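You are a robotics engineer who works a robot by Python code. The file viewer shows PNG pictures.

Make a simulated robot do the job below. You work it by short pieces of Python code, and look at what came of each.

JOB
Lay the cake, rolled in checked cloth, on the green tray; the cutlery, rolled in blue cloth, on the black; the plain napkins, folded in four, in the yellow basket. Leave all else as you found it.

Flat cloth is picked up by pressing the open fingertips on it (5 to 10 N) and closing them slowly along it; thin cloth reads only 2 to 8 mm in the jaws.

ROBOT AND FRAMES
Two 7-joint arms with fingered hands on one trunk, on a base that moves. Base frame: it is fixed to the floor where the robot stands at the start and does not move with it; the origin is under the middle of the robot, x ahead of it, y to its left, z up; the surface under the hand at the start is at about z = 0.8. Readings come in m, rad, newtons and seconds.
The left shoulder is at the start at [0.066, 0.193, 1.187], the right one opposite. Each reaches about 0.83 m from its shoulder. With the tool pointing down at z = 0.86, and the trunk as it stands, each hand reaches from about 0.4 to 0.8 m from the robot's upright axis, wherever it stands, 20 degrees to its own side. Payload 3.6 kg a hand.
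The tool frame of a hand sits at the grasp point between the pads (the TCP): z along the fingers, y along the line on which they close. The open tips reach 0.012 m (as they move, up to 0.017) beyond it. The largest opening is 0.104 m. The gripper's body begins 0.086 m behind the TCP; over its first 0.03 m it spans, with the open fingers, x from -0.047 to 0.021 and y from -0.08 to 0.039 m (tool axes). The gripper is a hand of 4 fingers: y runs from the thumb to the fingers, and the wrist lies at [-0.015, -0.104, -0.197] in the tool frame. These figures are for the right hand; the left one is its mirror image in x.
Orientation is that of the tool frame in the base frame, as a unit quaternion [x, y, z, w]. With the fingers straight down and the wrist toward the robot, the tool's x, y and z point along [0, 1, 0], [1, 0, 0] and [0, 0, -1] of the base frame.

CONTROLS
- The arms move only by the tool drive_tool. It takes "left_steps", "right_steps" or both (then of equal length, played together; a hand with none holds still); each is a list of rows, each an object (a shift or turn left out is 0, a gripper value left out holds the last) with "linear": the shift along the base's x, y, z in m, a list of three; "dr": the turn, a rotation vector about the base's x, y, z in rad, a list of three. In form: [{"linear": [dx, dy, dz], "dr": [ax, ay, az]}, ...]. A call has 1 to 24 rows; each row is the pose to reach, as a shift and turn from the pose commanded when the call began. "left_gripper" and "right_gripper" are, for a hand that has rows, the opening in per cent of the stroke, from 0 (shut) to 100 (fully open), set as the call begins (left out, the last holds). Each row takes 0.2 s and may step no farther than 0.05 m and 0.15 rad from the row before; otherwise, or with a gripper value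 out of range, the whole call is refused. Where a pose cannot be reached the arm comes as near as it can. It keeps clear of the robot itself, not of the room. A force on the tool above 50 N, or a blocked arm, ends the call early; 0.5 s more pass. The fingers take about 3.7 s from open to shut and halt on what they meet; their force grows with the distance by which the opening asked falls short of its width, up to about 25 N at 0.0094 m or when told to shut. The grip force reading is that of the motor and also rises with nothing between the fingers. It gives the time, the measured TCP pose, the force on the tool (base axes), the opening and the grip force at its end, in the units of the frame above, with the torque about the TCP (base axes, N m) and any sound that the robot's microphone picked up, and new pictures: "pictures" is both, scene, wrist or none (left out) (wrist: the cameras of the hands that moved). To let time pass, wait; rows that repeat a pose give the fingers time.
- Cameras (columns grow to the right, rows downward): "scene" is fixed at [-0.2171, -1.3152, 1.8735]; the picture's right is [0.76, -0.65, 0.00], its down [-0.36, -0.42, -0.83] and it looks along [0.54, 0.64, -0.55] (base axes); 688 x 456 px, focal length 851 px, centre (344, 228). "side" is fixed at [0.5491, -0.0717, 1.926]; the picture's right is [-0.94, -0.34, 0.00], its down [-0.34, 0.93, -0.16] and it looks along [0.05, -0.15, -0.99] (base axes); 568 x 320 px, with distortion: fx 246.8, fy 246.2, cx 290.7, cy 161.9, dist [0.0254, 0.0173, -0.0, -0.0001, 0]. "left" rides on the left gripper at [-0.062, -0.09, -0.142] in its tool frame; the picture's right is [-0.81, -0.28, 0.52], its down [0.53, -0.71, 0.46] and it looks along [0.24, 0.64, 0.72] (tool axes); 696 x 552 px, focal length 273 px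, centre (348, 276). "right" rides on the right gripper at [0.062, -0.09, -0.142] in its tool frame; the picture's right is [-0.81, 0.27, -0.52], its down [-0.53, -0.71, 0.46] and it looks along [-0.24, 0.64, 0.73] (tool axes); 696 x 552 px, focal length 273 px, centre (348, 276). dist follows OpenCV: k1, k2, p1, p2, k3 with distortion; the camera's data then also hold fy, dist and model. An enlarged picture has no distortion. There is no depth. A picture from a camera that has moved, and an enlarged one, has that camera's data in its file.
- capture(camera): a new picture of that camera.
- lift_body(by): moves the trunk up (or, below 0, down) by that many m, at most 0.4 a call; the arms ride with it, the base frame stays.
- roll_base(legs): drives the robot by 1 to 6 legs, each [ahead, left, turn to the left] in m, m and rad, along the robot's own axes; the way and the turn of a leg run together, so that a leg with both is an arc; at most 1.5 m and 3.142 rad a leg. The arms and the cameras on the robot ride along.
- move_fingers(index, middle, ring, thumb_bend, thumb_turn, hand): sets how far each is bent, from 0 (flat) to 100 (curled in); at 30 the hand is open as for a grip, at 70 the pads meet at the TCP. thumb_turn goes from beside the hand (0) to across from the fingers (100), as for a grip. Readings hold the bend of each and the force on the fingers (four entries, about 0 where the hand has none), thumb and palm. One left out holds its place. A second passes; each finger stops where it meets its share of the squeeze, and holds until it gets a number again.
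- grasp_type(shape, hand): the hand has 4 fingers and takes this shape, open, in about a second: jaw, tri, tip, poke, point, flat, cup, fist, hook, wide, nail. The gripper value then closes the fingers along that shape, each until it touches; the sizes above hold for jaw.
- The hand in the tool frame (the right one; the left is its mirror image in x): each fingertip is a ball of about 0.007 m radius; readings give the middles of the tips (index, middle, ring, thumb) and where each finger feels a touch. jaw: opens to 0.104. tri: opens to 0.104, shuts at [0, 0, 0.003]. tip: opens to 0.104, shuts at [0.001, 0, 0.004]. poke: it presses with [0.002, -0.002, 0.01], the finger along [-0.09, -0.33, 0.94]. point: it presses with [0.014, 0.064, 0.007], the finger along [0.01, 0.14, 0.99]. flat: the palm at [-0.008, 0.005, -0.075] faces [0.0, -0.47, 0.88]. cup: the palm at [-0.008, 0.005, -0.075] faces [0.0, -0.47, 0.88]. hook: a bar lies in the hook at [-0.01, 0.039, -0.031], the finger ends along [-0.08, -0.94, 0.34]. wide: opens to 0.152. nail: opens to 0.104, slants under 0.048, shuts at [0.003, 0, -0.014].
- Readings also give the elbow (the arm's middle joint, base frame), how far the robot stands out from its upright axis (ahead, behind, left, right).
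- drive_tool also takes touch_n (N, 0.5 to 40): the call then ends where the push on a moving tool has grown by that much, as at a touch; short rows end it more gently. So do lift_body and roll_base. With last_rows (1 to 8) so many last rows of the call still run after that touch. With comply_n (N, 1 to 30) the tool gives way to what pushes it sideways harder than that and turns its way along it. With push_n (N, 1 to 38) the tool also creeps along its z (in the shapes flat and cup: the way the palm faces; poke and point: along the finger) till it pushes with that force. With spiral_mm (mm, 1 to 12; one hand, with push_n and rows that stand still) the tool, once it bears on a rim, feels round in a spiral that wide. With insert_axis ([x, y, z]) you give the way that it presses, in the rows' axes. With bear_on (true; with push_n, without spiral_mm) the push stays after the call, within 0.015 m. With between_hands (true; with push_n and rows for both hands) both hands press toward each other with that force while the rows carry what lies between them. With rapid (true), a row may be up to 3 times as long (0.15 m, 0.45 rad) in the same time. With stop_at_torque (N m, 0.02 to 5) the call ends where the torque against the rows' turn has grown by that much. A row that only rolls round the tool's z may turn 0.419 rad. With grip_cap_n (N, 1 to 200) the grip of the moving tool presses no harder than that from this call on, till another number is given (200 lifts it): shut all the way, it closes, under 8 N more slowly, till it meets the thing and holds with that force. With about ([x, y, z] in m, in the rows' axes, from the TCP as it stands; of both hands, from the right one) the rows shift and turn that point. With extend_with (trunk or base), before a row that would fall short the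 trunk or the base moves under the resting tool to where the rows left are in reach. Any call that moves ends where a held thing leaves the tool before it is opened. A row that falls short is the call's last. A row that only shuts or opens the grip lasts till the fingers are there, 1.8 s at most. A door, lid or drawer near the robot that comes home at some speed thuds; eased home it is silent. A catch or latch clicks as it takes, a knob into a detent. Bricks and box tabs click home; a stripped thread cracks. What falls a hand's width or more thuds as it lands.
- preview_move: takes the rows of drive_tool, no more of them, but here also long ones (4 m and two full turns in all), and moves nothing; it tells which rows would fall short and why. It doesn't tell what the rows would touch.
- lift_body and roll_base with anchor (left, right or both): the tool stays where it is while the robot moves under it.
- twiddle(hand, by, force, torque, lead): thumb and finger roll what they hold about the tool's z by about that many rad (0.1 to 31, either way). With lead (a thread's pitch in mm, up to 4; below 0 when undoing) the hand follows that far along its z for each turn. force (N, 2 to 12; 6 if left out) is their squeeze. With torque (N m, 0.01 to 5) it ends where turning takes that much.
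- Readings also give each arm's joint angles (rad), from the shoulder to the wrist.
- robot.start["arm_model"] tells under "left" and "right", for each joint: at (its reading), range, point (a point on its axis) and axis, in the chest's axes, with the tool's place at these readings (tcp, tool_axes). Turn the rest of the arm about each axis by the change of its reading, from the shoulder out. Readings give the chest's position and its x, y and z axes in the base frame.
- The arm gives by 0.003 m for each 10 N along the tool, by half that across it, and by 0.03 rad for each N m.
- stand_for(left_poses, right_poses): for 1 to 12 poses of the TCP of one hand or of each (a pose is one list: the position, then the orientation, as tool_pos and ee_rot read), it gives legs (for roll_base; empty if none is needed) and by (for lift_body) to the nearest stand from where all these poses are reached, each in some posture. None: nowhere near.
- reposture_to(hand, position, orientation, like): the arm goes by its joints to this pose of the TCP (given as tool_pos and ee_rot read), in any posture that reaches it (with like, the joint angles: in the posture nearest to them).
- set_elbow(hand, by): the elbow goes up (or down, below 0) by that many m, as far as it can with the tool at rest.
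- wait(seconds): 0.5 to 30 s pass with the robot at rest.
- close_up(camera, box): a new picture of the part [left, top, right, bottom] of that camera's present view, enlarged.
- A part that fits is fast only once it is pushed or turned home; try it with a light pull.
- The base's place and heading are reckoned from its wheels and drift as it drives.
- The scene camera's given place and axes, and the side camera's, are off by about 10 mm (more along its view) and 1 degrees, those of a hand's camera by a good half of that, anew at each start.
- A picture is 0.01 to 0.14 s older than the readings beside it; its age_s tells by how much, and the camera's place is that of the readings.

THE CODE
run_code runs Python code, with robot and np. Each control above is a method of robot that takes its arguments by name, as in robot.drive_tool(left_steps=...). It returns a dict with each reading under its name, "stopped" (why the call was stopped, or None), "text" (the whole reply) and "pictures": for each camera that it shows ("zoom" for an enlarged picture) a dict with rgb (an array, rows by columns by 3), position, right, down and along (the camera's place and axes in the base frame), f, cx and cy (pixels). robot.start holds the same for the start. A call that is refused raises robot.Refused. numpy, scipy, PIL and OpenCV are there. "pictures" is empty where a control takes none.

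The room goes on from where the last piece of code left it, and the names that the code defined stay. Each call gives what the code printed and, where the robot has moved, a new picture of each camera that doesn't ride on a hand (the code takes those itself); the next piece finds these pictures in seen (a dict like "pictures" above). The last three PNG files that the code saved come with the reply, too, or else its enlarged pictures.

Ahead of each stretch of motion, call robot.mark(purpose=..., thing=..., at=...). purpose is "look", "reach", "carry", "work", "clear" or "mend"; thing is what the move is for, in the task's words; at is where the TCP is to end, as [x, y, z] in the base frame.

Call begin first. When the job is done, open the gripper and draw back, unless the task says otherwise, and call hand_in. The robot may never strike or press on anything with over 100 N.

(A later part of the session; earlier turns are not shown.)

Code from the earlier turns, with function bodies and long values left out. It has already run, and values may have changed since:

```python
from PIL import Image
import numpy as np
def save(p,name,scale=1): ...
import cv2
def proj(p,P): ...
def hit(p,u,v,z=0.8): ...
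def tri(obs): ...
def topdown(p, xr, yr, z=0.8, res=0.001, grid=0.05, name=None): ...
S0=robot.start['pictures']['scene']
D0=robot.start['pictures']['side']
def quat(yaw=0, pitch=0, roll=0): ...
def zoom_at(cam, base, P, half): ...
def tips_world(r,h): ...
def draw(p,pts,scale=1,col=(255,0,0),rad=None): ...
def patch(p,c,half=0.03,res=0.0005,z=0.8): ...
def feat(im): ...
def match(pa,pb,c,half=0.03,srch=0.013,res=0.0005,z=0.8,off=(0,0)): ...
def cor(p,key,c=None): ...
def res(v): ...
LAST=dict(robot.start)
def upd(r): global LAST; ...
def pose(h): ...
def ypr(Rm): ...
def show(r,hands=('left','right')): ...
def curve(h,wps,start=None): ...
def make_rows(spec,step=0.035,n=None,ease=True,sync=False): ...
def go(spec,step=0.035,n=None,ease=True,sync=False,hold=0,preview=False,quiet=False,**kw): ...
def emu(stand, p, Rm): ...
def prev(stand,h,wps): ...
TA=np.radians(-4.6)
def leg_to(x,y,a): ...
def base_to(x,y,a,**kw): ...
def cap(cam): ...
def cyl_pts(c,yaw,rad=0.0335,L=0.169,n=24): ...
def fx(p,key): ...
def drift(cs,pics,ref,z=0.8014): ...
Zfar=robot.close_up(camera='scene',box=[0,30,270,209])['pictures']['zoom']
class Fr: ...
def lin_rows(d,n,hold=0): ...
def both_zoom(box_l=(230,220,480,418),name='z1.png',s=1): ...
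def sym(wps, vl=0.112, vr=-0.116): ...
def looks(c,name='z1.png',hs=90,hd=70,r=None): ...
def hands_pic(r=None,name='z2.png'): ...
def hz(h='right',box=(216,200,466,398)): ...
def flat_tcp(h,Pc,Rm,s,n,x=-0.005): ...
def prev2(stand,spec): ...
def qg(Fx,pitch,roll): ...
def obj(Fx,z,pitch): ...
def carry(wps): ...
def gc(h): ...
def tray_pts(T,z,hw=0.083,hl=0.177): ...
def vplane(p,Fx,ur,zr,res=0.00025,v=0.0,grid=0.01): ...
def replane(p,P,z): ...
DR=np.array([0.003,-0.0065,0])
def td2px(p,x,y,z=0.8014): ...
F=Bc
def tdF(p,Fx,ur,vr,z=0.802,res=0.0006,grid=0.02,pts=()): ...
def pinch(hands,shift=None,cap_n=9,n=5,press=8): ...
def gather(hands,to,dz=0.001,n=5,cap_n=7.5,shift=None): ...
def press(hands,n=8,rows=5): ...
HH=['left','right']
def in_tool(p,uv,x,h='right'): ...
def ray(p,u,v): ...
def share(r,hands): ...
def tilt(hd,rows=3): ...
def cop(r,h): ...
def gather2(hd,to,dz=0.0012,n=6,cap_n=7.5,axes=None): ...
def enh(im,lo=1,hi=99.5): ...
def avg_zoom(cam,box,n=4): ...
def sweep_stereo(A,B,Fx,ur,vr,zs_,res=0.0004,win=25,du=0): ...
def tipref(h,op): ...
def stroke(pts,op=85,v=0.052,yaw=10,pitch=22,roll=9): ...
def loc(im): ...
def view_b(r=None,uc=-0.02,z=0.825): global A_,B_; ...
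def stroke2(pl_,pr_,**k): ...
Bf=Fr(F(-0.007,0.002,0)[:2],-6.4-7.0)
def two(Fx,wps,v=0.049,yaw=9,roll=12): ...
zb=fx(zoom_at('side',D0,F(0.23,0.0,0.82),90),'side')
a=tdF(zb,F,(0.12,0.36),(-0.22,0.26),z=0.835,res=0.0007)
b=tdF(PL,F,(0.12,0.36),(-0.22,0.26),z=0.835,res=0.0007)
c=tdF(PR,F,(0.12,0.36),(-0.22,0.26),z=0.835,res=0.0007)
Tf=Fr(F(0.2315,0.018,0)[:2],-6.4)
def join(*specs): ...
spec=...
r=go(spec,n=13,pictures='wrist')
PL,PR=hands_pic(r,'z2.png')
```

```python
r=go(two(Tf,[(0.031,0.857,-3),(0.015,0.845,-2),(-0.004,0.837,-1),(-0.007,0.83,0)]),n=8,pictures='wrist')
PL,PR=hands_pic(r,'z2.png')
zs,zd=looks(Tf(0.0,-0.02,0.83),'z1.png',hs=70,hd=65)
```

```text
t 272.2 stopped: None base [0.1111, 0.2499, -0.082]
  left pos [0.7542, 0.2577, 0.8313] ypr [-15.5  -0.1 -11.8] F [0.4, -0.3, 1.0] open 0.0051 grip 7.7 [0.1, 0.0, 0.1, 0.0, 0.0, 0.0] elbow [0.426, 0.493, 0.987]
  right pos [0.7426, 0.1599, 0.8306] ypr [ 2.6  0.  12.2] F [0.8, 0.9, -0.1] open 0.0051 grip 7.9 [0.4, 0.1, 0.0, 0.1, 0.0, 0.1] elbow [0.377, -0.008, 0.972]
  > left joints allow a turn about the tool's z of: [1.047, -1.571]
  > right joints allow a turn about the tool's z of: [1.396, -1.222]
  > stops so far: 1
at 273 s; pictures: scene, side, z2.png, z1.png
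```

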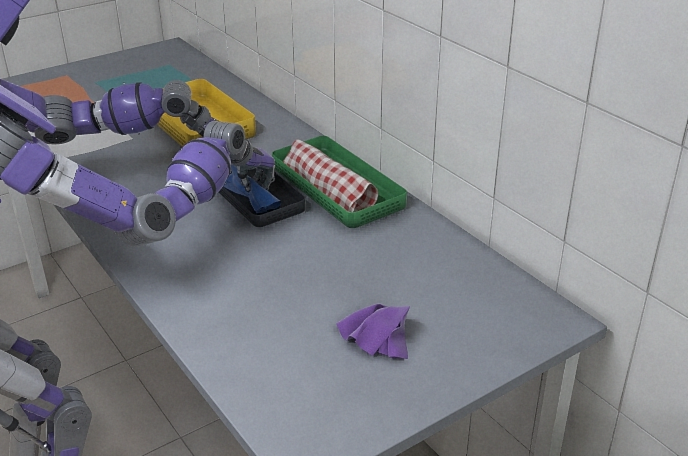

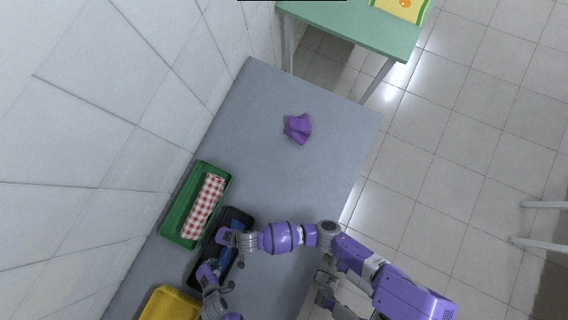

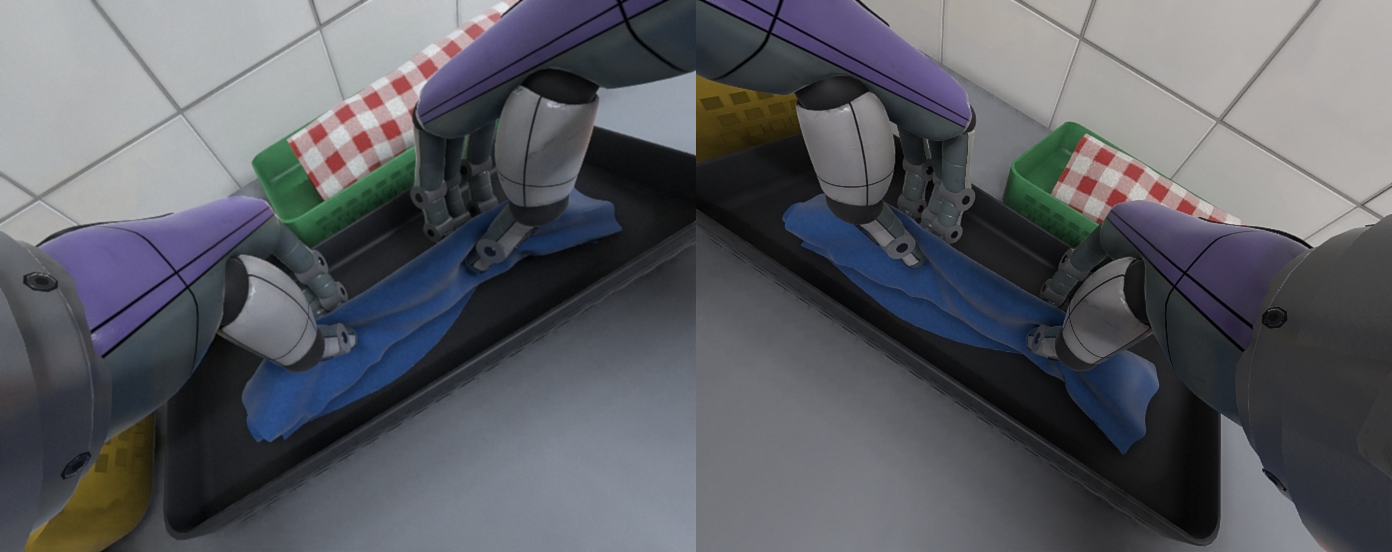

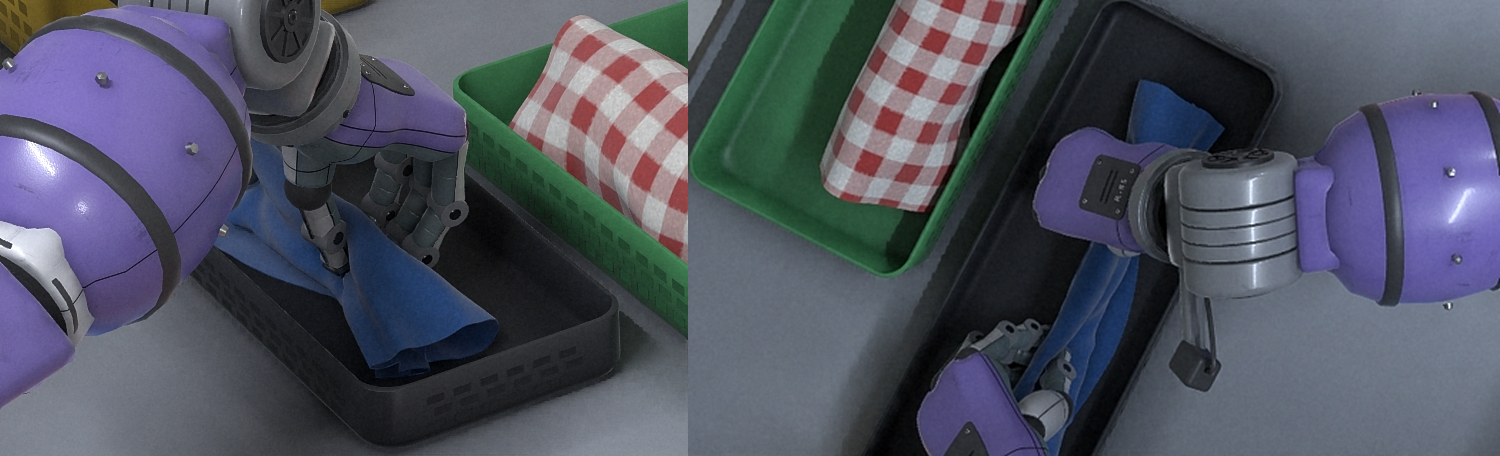

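```python
robot.mark(purpose='clear',thing='cutlery roll on the black tray',at=Tf(-0.08,0.09,0.93).tolist())
spec=join(two(Tf,[(-0.007,0.8295,0),(-0.007,0.833,0)]),)
r=go(spec,n=6,left_gripper=46,right_gripper=46,quiet=True)
spec=join(two(Tf,[(-0.007,0.86,0),(-0.02,0.90,0)]),two(Tf,[(-0.11,0.945,0)],v=0.1,yaw=0,roll=0))
r=go(spec,n=9,pictures='wrist')
PL,PR=hands_pic(r,'z2.png')
zs,zd=looks(Tf(0.0,-0.0,0.82),'z1.png',hs=70,hd=65)
```

```text
t 277.5 stopped: None base [0.1112, 0.2499, -0.082]
  left pos [0.6568, 0.3199, 0.9451] ypr [-6.6  0.1 -0.3] F [0.2, -0.2, -0.5] open 0.0471 grip 0.2 [0.0, 0.0, 0.0, 0.1, 0.0, 0.0] elbow [0.414, 0.558, 1.001]
  right pos [0.635, 0.1204, 0.9445] ypr [-6.6 -0.  -0.2] F [0.2, 0.0, 0.1] open 0.0471 grip 0.2 [0.1, 0.1, 0.0, 0.0, 0.0, 0.1] elbow [0.364, -0.054, 0.978]
  > left joints allow a turn about the tool's z of: [3.665, -0.524]
  > right joints allow a turn about the tool's z of: [0.349, -3.665]
  > stops so far: 1
at 277 s; pictures: scene, side, z2.png, z1.png
```

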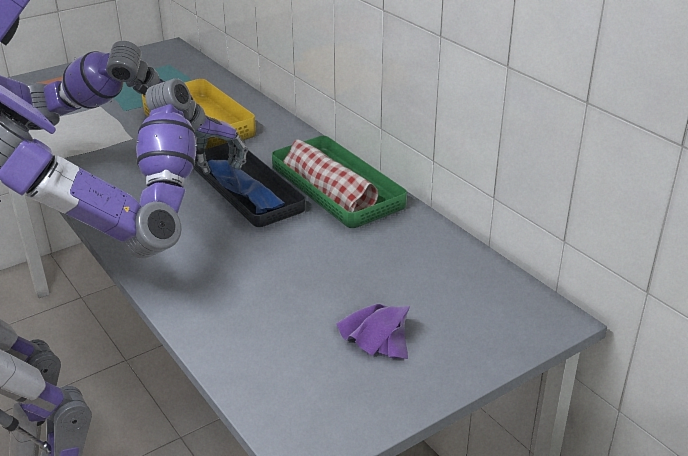

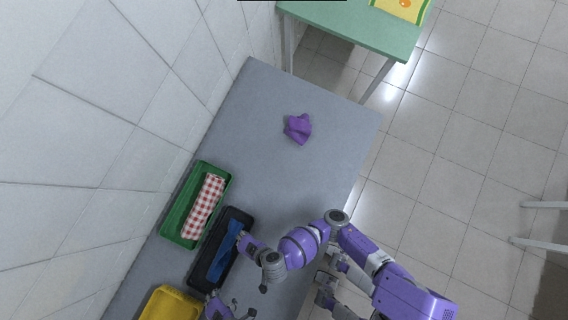

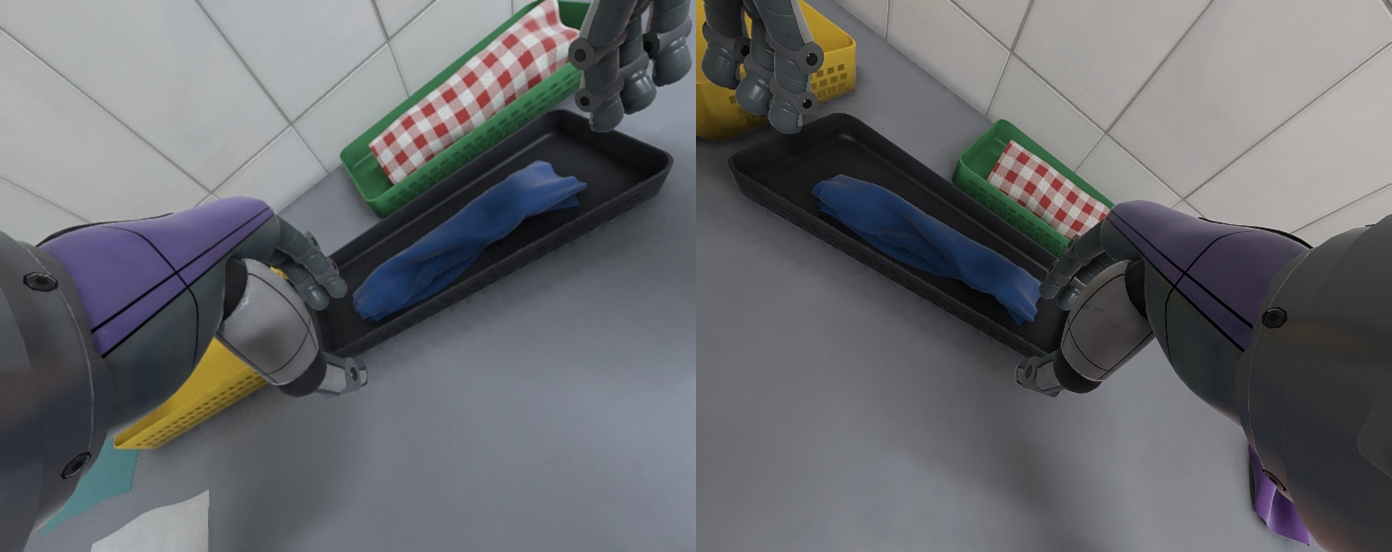

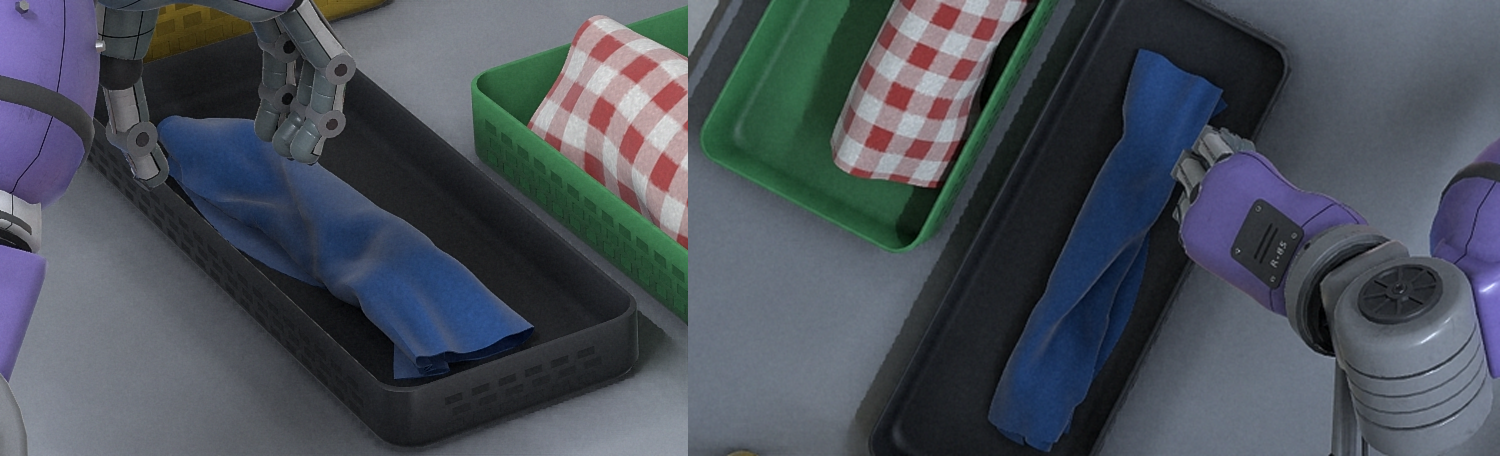

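```python
def avg_at(cam,P,half,n=4):
    ps=[zoom_at(cam,S0 if cam=='scene' else D0,P,half) for _ in range(n)]
    p=dict(ps[0]); p['rgb']=np.mean([np.asarray(q['rgb'],float) for q in ps],0).round(); return fx(p,cam)
PS_=avg_at('scene',(0.63,-0.40,0.82),58); PD_=avg_at('side',(0.63,-0.40,0.82),47)
Image.fromarray(cv2.resize(enh(PS_['rgb'],0.2,99.9),None,fx=2,fy=2,interpolation=cv2.INTER_CUBIC)).save('z1.png')
Image.fromarray(enh(topdown(PD_,(0.52,0.74),(-0.53,-0.29),z=0.81,res=0.0003,grid=0.02),0.2,99.9)).save('z2.png')
Image.fromarray(np.asarray(Zfar['rgb']).astype(np.uint8)).save('z3.png')
```

```text
at 277 s; pictures: z1.png, z2.png, z3.png
```

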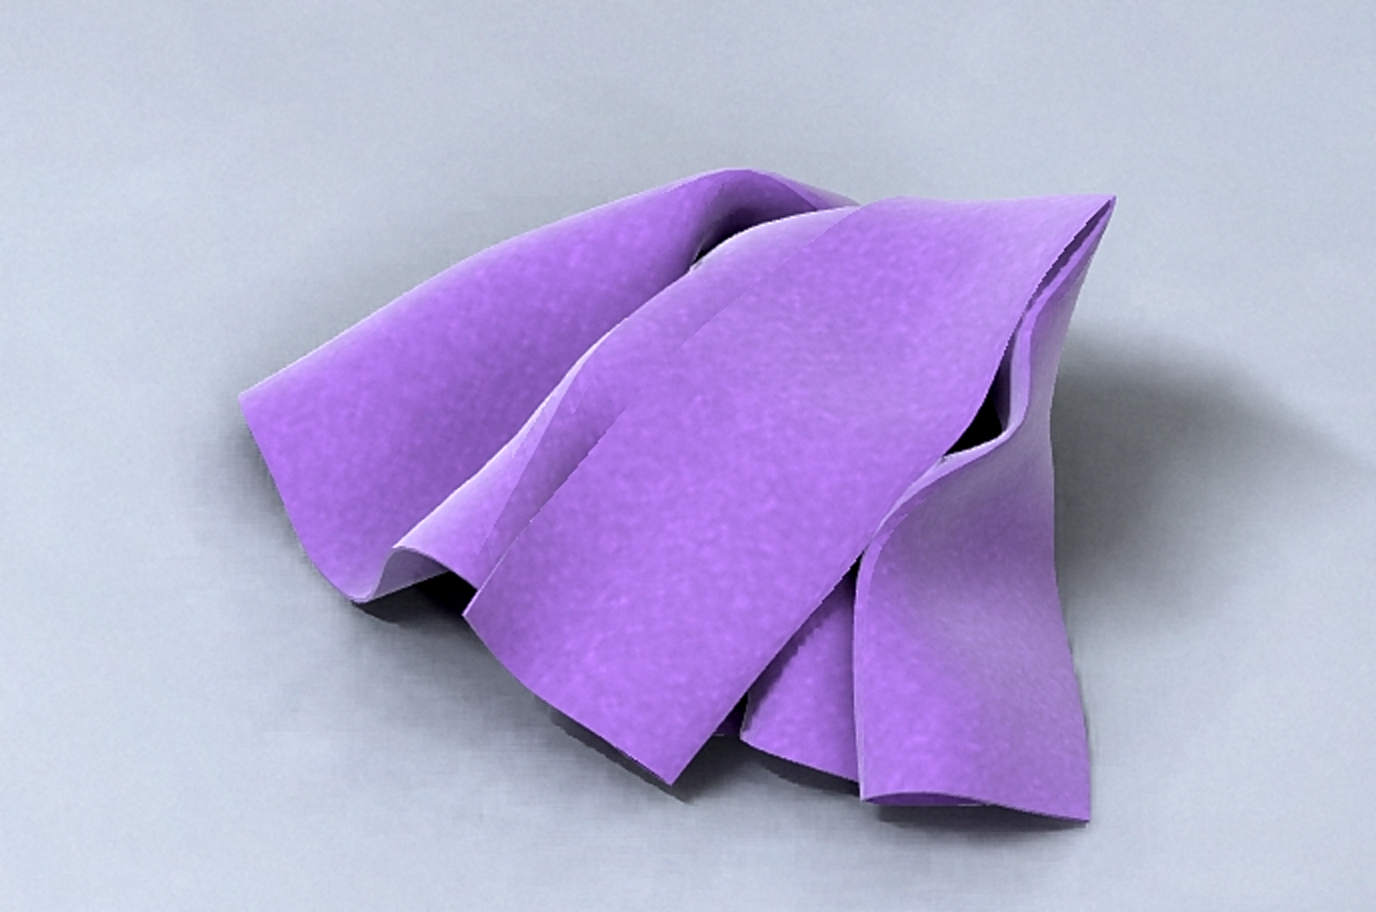

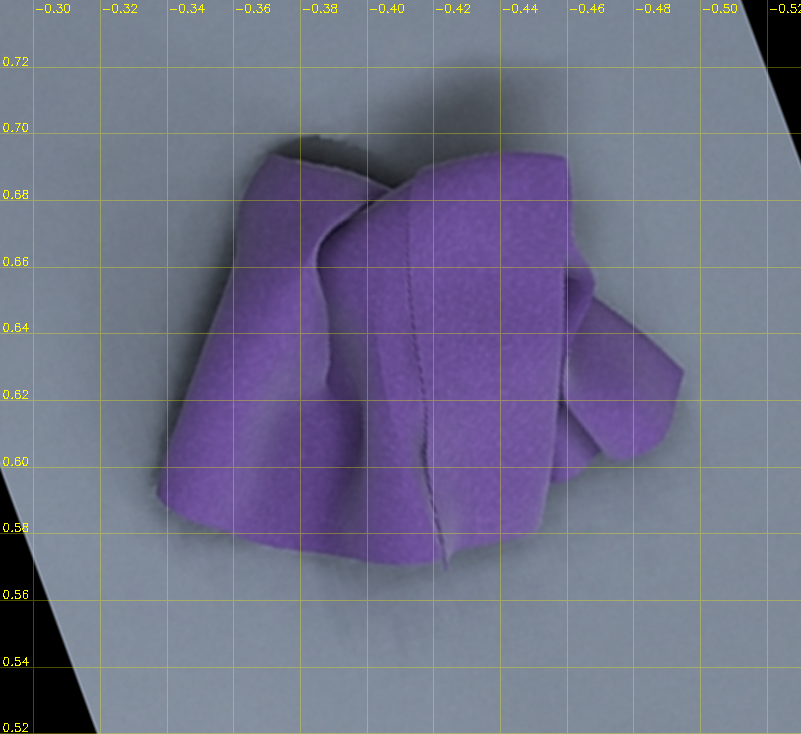

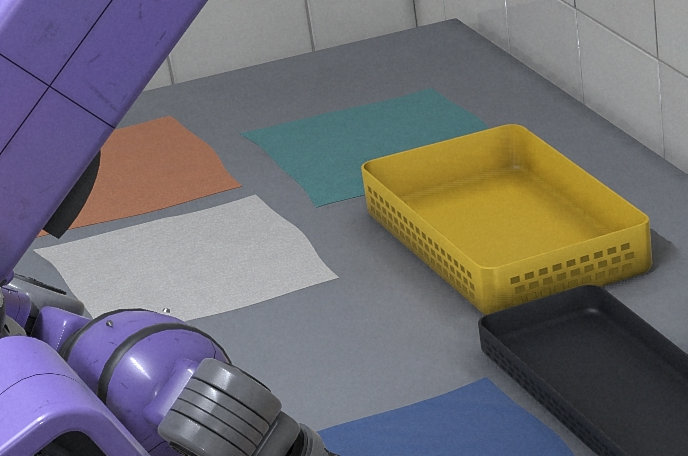

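```python
ZF=fx(Zfar,'scene')
for z in (0.85,0.86,0.87):
    print(z,[hit(ZF,u,v,z).round(3)[:2].tolist() for u,v in [(358,164),(520,122),(654,217),(485,273)]])
print('base',[hit(ZF,u,v,0.8).round(3)[:2].tolist() for u,v in [(366,210),(655,268),(483,318)]])
a=topdown(ZF,(0.68,1.02),(0.38,0.82),z=0.86,res=0.0007,grid=0.02); 
zb=avg_at('side',(0.85,0.45,0.85),70,2)
b=topdown(zb,(0.68,1.02),(0.38,0.82),z=0.86,res=0.0007,grid=0.02)
c=topdown(PL,(0.68,1.02),(0.38,0.82),z=0.86,res=0.0007,grid=0.02); d=topdown(PR,(0.68,1.02),(0.38,0.82),z=0.86,res=0.0007,grid=0.02)
Image.fromarray(np.vstack([np.hstack([a,b]),np.hstack([c,d])])).save('z1.png')
topdown(ZF,(0.38,1.08),(0.58,1.25),z=0.801,res=0.0009,grid=0.05,name='z2.png')
print(LAST['stands out'],LAST['chest position'],LAST.get('trunk travel'))
am=robot.start['arm_model']; print([(j['range']) for j in am['left']['joints']] if 'joints' in am['left'] else am['left'])
```

```text
0.85 [[0.781, 0.766], [0.981, 0.746], [0.954, 0.438], [0.748, 0.445]]
0.86 [[0.771, 0.746], [0.97, 0.725], [0.943, 0.42], [0.739, 0.428]]
0.87 [[0.761, 0.725], [0.958, 0.705], [0.931, 0.403], [0.73, 0.41]]
base [[0.775, 0.752], [0.94, 0.421], [0.741, 0.446]]
[0.6, 0.26, 0.4, 0.36] [0.1577, 0.2496, 1.1969] None
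{'at': [1.78844, 0.40963, -1.06744, 1.72177, 0.78575, -1.7099, 1.04091], 'range': [[-1.15192, 2.96706], [-0.40143, 2.56563], [-2.56563, 2.56563], [0.03491, 2.51327], [-2.86234, 2.86234], [-2.00713, 2.00713], [-3.00197, 3.00197]], 'point': [[0.02, 0.1246, 0.0], [0.02, 0.1926, 0.0], [0.1038, 0.2299, 0.0185], [0.3063, 0.2934, 0.0777], [0.3423, 0.2227, 0.1329], [0.3617, 0.0554, 0.2328], [0.4109, 0.0554, 0.2083]], 'axis': [[0.0, -1.0, 0.0], [-0.216, 0.0, 0.9764], [-0.8956, -0.3983, -0.1981], [0.3768, -0.4424, -0.8138], [-0.0991, 0.8542, -0.5103], [-0.3851, -0.5058, -0.7719], [-0.895, 0.0004, 0.4461]], 'slides': [False, False, False, False, False, False, False], 'tcp': [0.5432, 0.0403, 0.1029], 'tool_axes': [[0.0001, 1.0, -0.0007], [0.8949, 0.0002, 0.4462], [0.4462, -0.0007, -0.8949]]}
at 277 s; pictures: z1.png, z2.png
```

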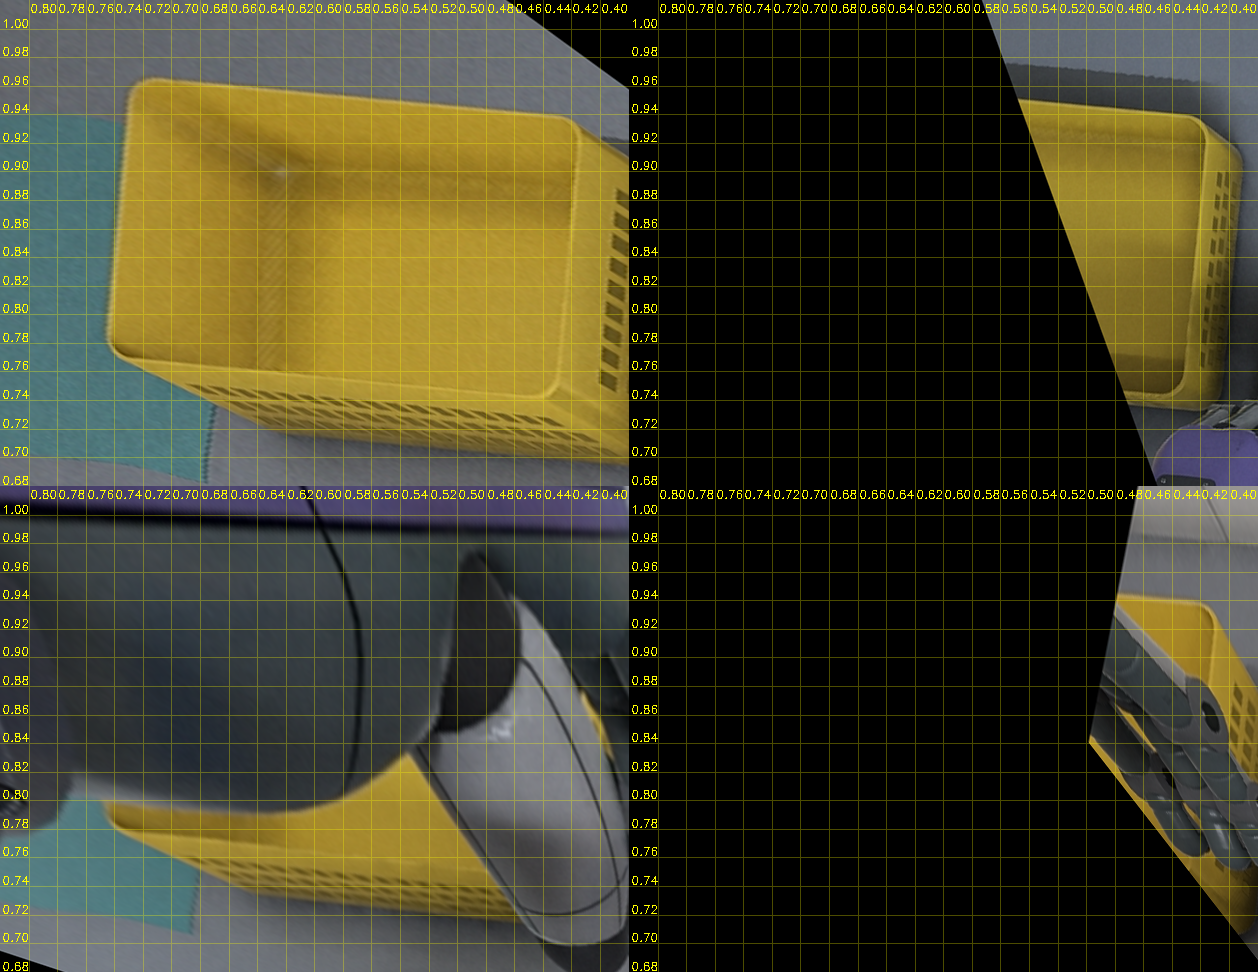

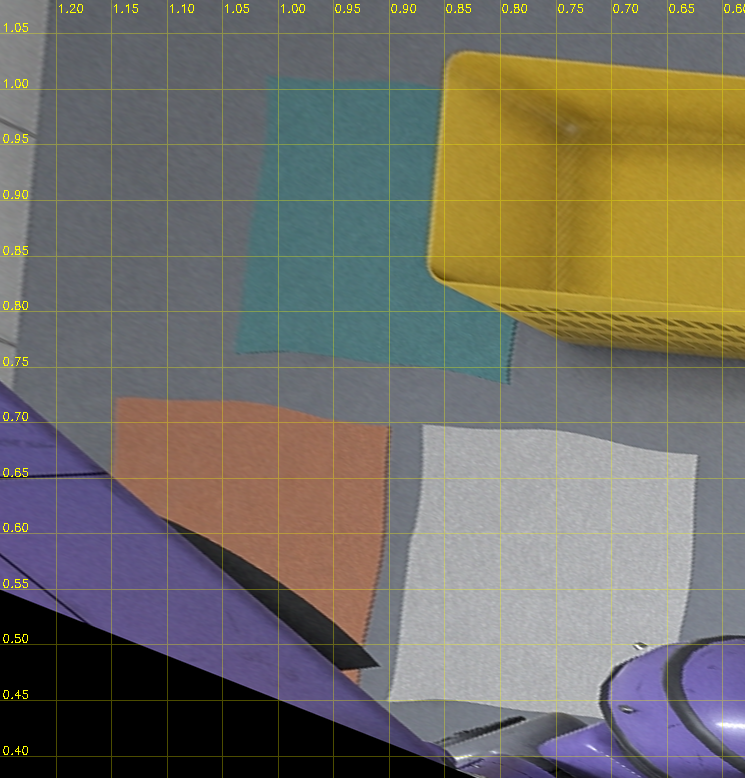

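```python
print(TA)
Kf=Fr((0.854,0.589),-5.7)
def opp(Fx,wps,far='left',uf=0.045,un=-0.048,yaw=90,pitch=0):
    # wps: (du,v,z); hands from both sides, ridge along u
    out={}
    for h,s in (('left',1),('right',-1)):
        u0=uf if h==far else un
        out[h]=[(Fx(du+u0,v,z),Fx.q(-s*yaw,pitch,0)) for du,v,z in wps]
    return out
for far in ('left','right'):
  for yaw in (90,70):
    for name,Fx,wps,stand in [('table',Fr((0.55,0.75),-6),[(0,0,0.87),(0,0,0.812),(0,0,0.96)],(0.1,0.79,TA)),('table far',Fr((0.66,0.6),-6),[(0,0,0.87),(0,0,0.812),(0,0,0.96)],(0.27,0.63,TA)),('basket',Kf,[(-0.025,-0.06,1.01),(-0.025,-0.06,0.95),(-0.025,0.07,0.83)],(0.28,0.64,TA))]:
        print('---',far,yaw,name); prev2(stand,opp(Fx,wps,far=far,yaw=yaw))
```

```text
-0.08028514559173916
--- left 90 table
(0.1, 0.79, np.float64(-0.08028514559173916)) -> ['every row is in reach']
--- left 90 table far
(0.27, 0.63, np.float64(-0.08028514559173916)) -> ['every row is in reach']
--- left 90 basket
(0.28, 0.64, np.float64(-0.08028514559173916)) -> ['every row is in reach']
--- left 70 table
(0.1, 0.79, np.float64(-0.08028514559173916)) -> ['every row is in reach']
--- left 70 table far
(0.27, 0.63, np.float64(-0.08028514559173916)) -> ['every row is in reach']
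--- left 70 basket
(0.28, 0.64, np.float64(-0.08028514559173916)) -> ['every row is in reach']
--- right 90 table
(0.1, 0.79, np.float64(-0.08028514559173916)) -> ['every row is in reach']
--- right 90 table far
(0.27, 0.63, np.float64(-0.08028514559173916)) -> ['every row is in reach']
--- right 90 basket
(0.28, 0.64, np.float64(-0.08028514559173916)) -> ['every row is in reach']
--- right 70 table
(0.1, 0.79, np.float64(-0.08028514559173916)) -> ['every row is in reach']
--- right 70 table far
(0.27, 0.63, np.float64(-0.08028514559173916)) -> ['every row is in reach']
--- right 70 basket
(0.28, 0.64, np.float64(-0.08028514559173916)) -> ['every row is in reach']
at 277 s; pictures: scene, side
```

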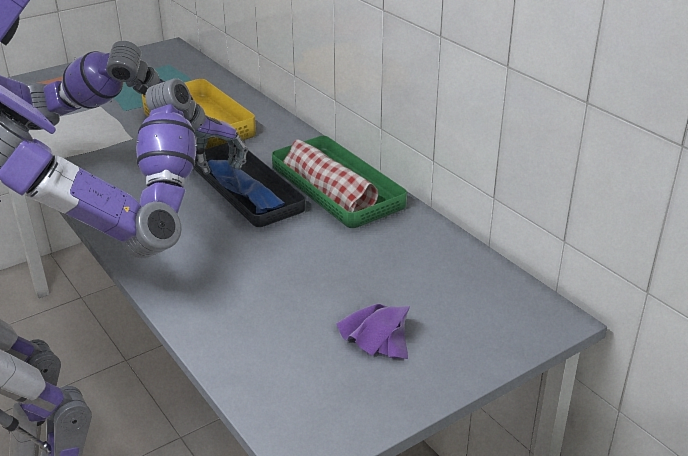

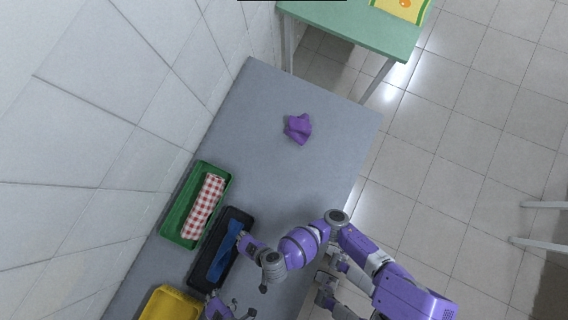

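```python
robot.mark(purpose='reach',thing='white napkin',at=[0.57,0.865,0.945])
r=base_to(0.03,0.79,TA)
PL,PR=hands_pic(None,'z2.png')
Wf=Fr((0.562,0.761),-6.5)
def nap_view(Fx,PL,PR,z=0.801,ur=(-0.16,0.16),vr=(-0.18,0.18),res=0.00052,name='z3.png',pts=((),())):
    Image.fromarray(np.hstack([tdF(PL,Fx,ur,vr,z=z,res=res,pts=pts[0]),tdF(PR,Fx,ur,vr,z=z,res=res,pts=pts[1])])).save(name)
nap_view(Wf,PL,PR)
```

```text
t 282.9 stopped: None base [0.0331, 0.8064, -0.088]
  left pos [0.5791, 0.8705, 0.9451] ypr [-6.8  0.1 -0.3] F [-0.1, -0.1, -0.6] open 0.0471 grip 0.1 [0.0, 0.0, 0.1, 0.0, 0.0, 0.0] elbow [0.337, 1.109, 1.002]
  right pos [0.5566, 0.6714, 0.9447] ypr [-6.6 -0.  -0.2] F [0.1, 0.0, 0.1] open 0.0471 grip 0.1 [0.0, 0.0, 0.0, 0.0, 0.0, 0.0] elbow [0.285, 0.498, 0.978]
  > stops so far: 1
  chest [0.0794, 0.8017, 1.1969] stands out [0.61, 0.26, 0.4, 0.36]
at 283 s; pictures: scene, side, z2.png, z3.png
```

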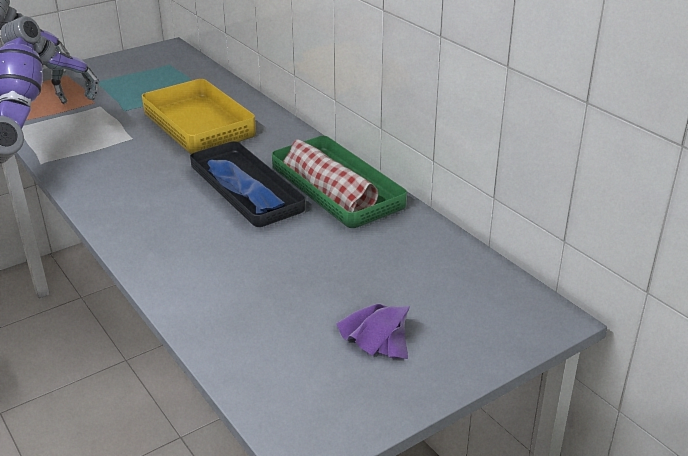

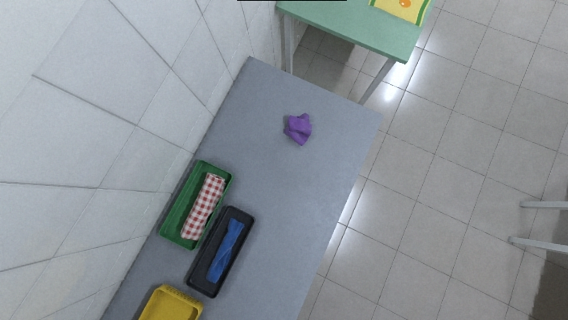

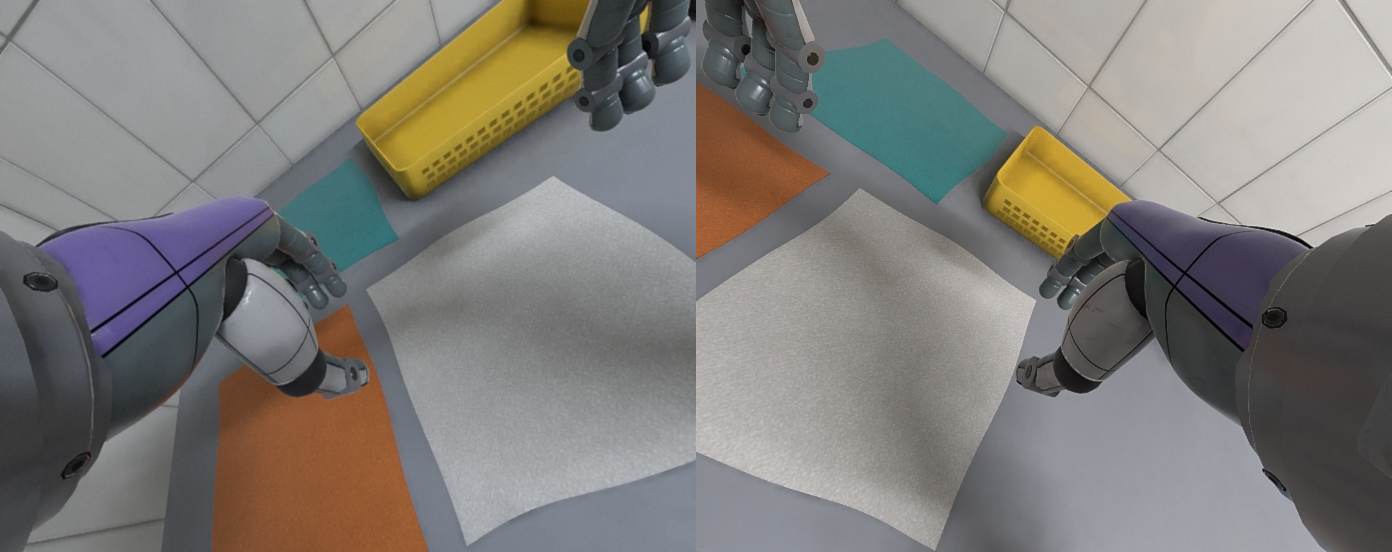

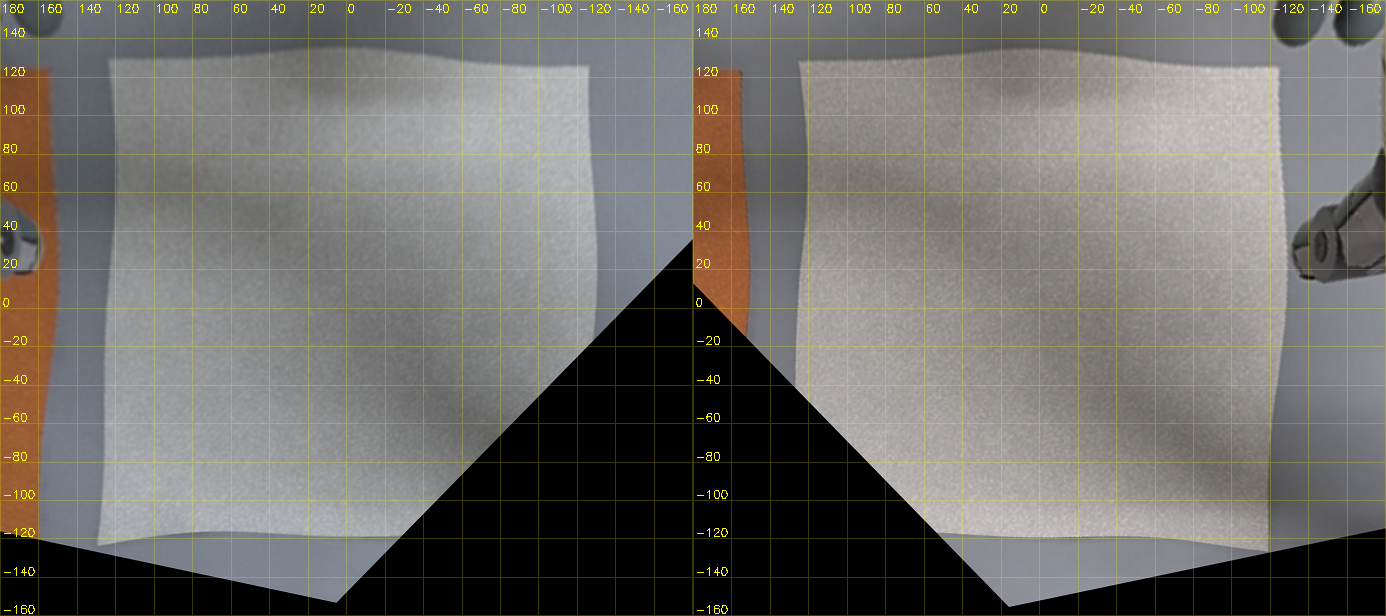

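```python
BAL={'left':-0.45,'right':0.0}
def trims(r,hands):
    out={}
    for h in hands:
        P,Q=pose(h); ft=Q.inv().apply(r[h+'_wrist_force']); y=cop(r,h); tau=y*abs(ft[2])
        p=np.degrees(np.arcsin(-Q.apply([0,1,0])[2]))   # + = fingers lower
        t=-1.72*tau+((BAL[h]-p) if (abs(y)>0.021 and (BAL[h]-p)*y<0) else 0)
        out[h]=round(float(t),2); print(h,'pitch',round(p,2),'cop',round(y*1000,1),'trim',out[h])
    return out
robot.mark(purpose='reach',thing='white napkin',at=Wf(0.004,0.103,0.812).tolist())
r=go({'left':[(Wf(0.004,0.103,0.86),Wf.q(0,-0.15,0)),(Wf(0.004,0.103,0.8155),Wf.q(0,-0.15,0))],'right':[(Wf(0.001,-0.107,0.86),Wf.q(0,0.3,0)),(Wf(0.001,-0.107,0.8155),Wf.q(0,0.3,0))]},n=7,left_gripper=41,right_gripper=41,quiet=True)
r=press(HH,n=9); share(r,HH); T=trims(r,HH)
PL,PR=hands_pic(None,'z2.png'); nap_view(Wf,PL,PR,pts=(tips_world(r,'left'),tips_world(r,'right')))
```

```text
pressed [(0.8124, 9.7), (0.8121, 9.2)]
left F [-0.3 -0.1  9.7] tau [0.01 0.21 0.02] centre of pressure y,x (mm) -21.3 -1.2 open 0.042 z 0.8124 ypr [-6.3 -0.2  0. ]
right F [-0.7 -1.   9.2] tau [0.01 0.01 0.01] centre of pressure y,x (mm) -0.5 2.2 open 0.0438 z 0.8121 ypr [-6.6  0.   0.2]
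left pitch -0.16 cop -21.3 trim 0.36
right pitch 0.01 cop -0.5 trim 0.01
at 286 s; pictures: scene, side, z2.png, z3.png
```

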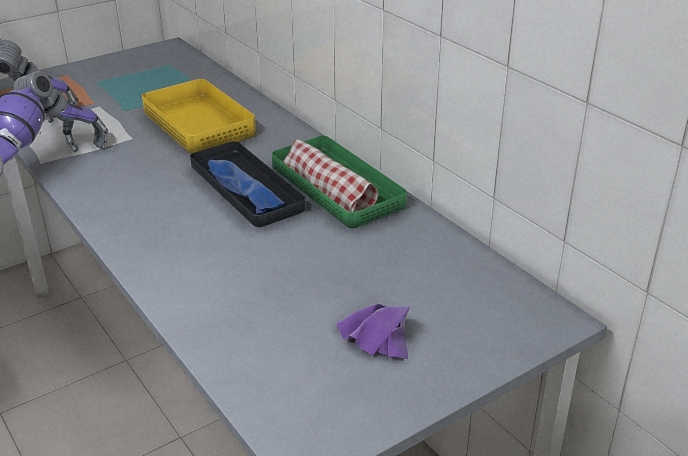

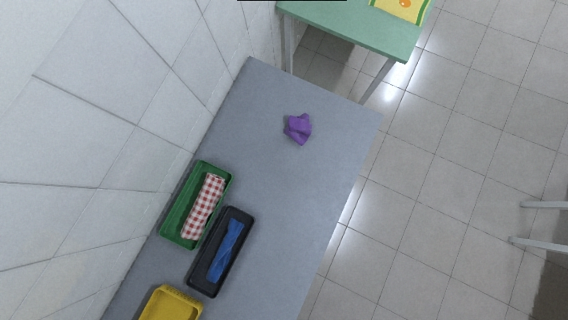

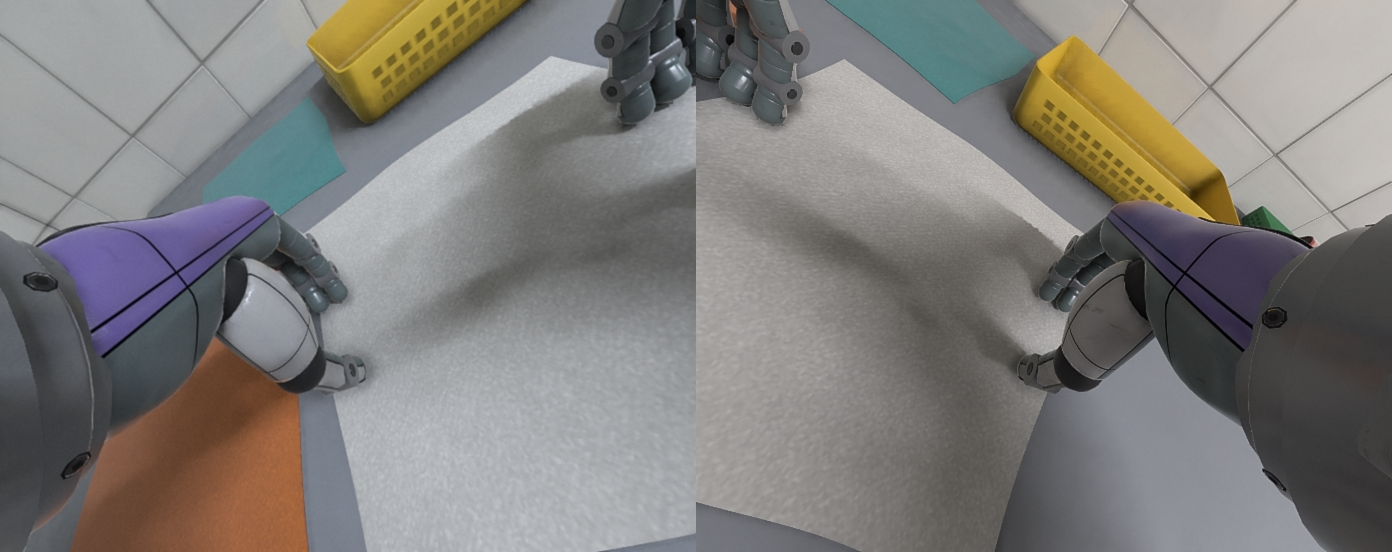

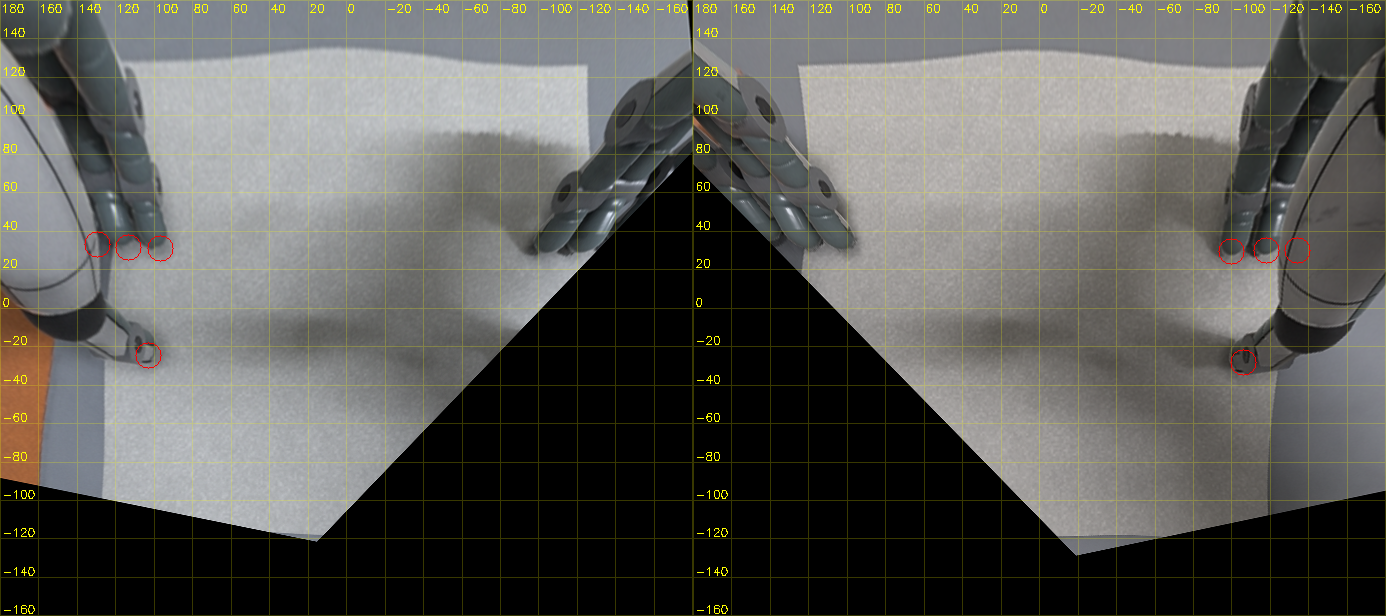

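```python
robot.mark(purpose='work',thing='fold the white napkin in half',at=Wf(0.004,0.103,0.95).tolist())
r=gather2(T,8)
PL,PR=hands_pic(None,'z2.png'); nap_view(Wf,PL,PR,pts=(tips_world(r,'left'),tips_world(r,'right')))
a,b=both_zoom((250,230,450,389),'z1.png')
```

```text
left F [1.3 0.  8.2] tau [-0.09 -0.14  0.03] centre of pressure y,x (mm) 16.4 -9.1 open 0.0102 z 0.811 ypr [-6.3 -0.5 -0.3]
right F [0.9 0.  7.1] tau [ 0.01 -0.05 -0.01] centre of pressure y,x (mm) 5.4 2.0 open 0.0117 z 0.8109 ypr [-6.6 -0.1  0.3]
[7.0, 7.4] None
at 288 s; pictures: scene, side, z2.png, z3.png, z1.png
```

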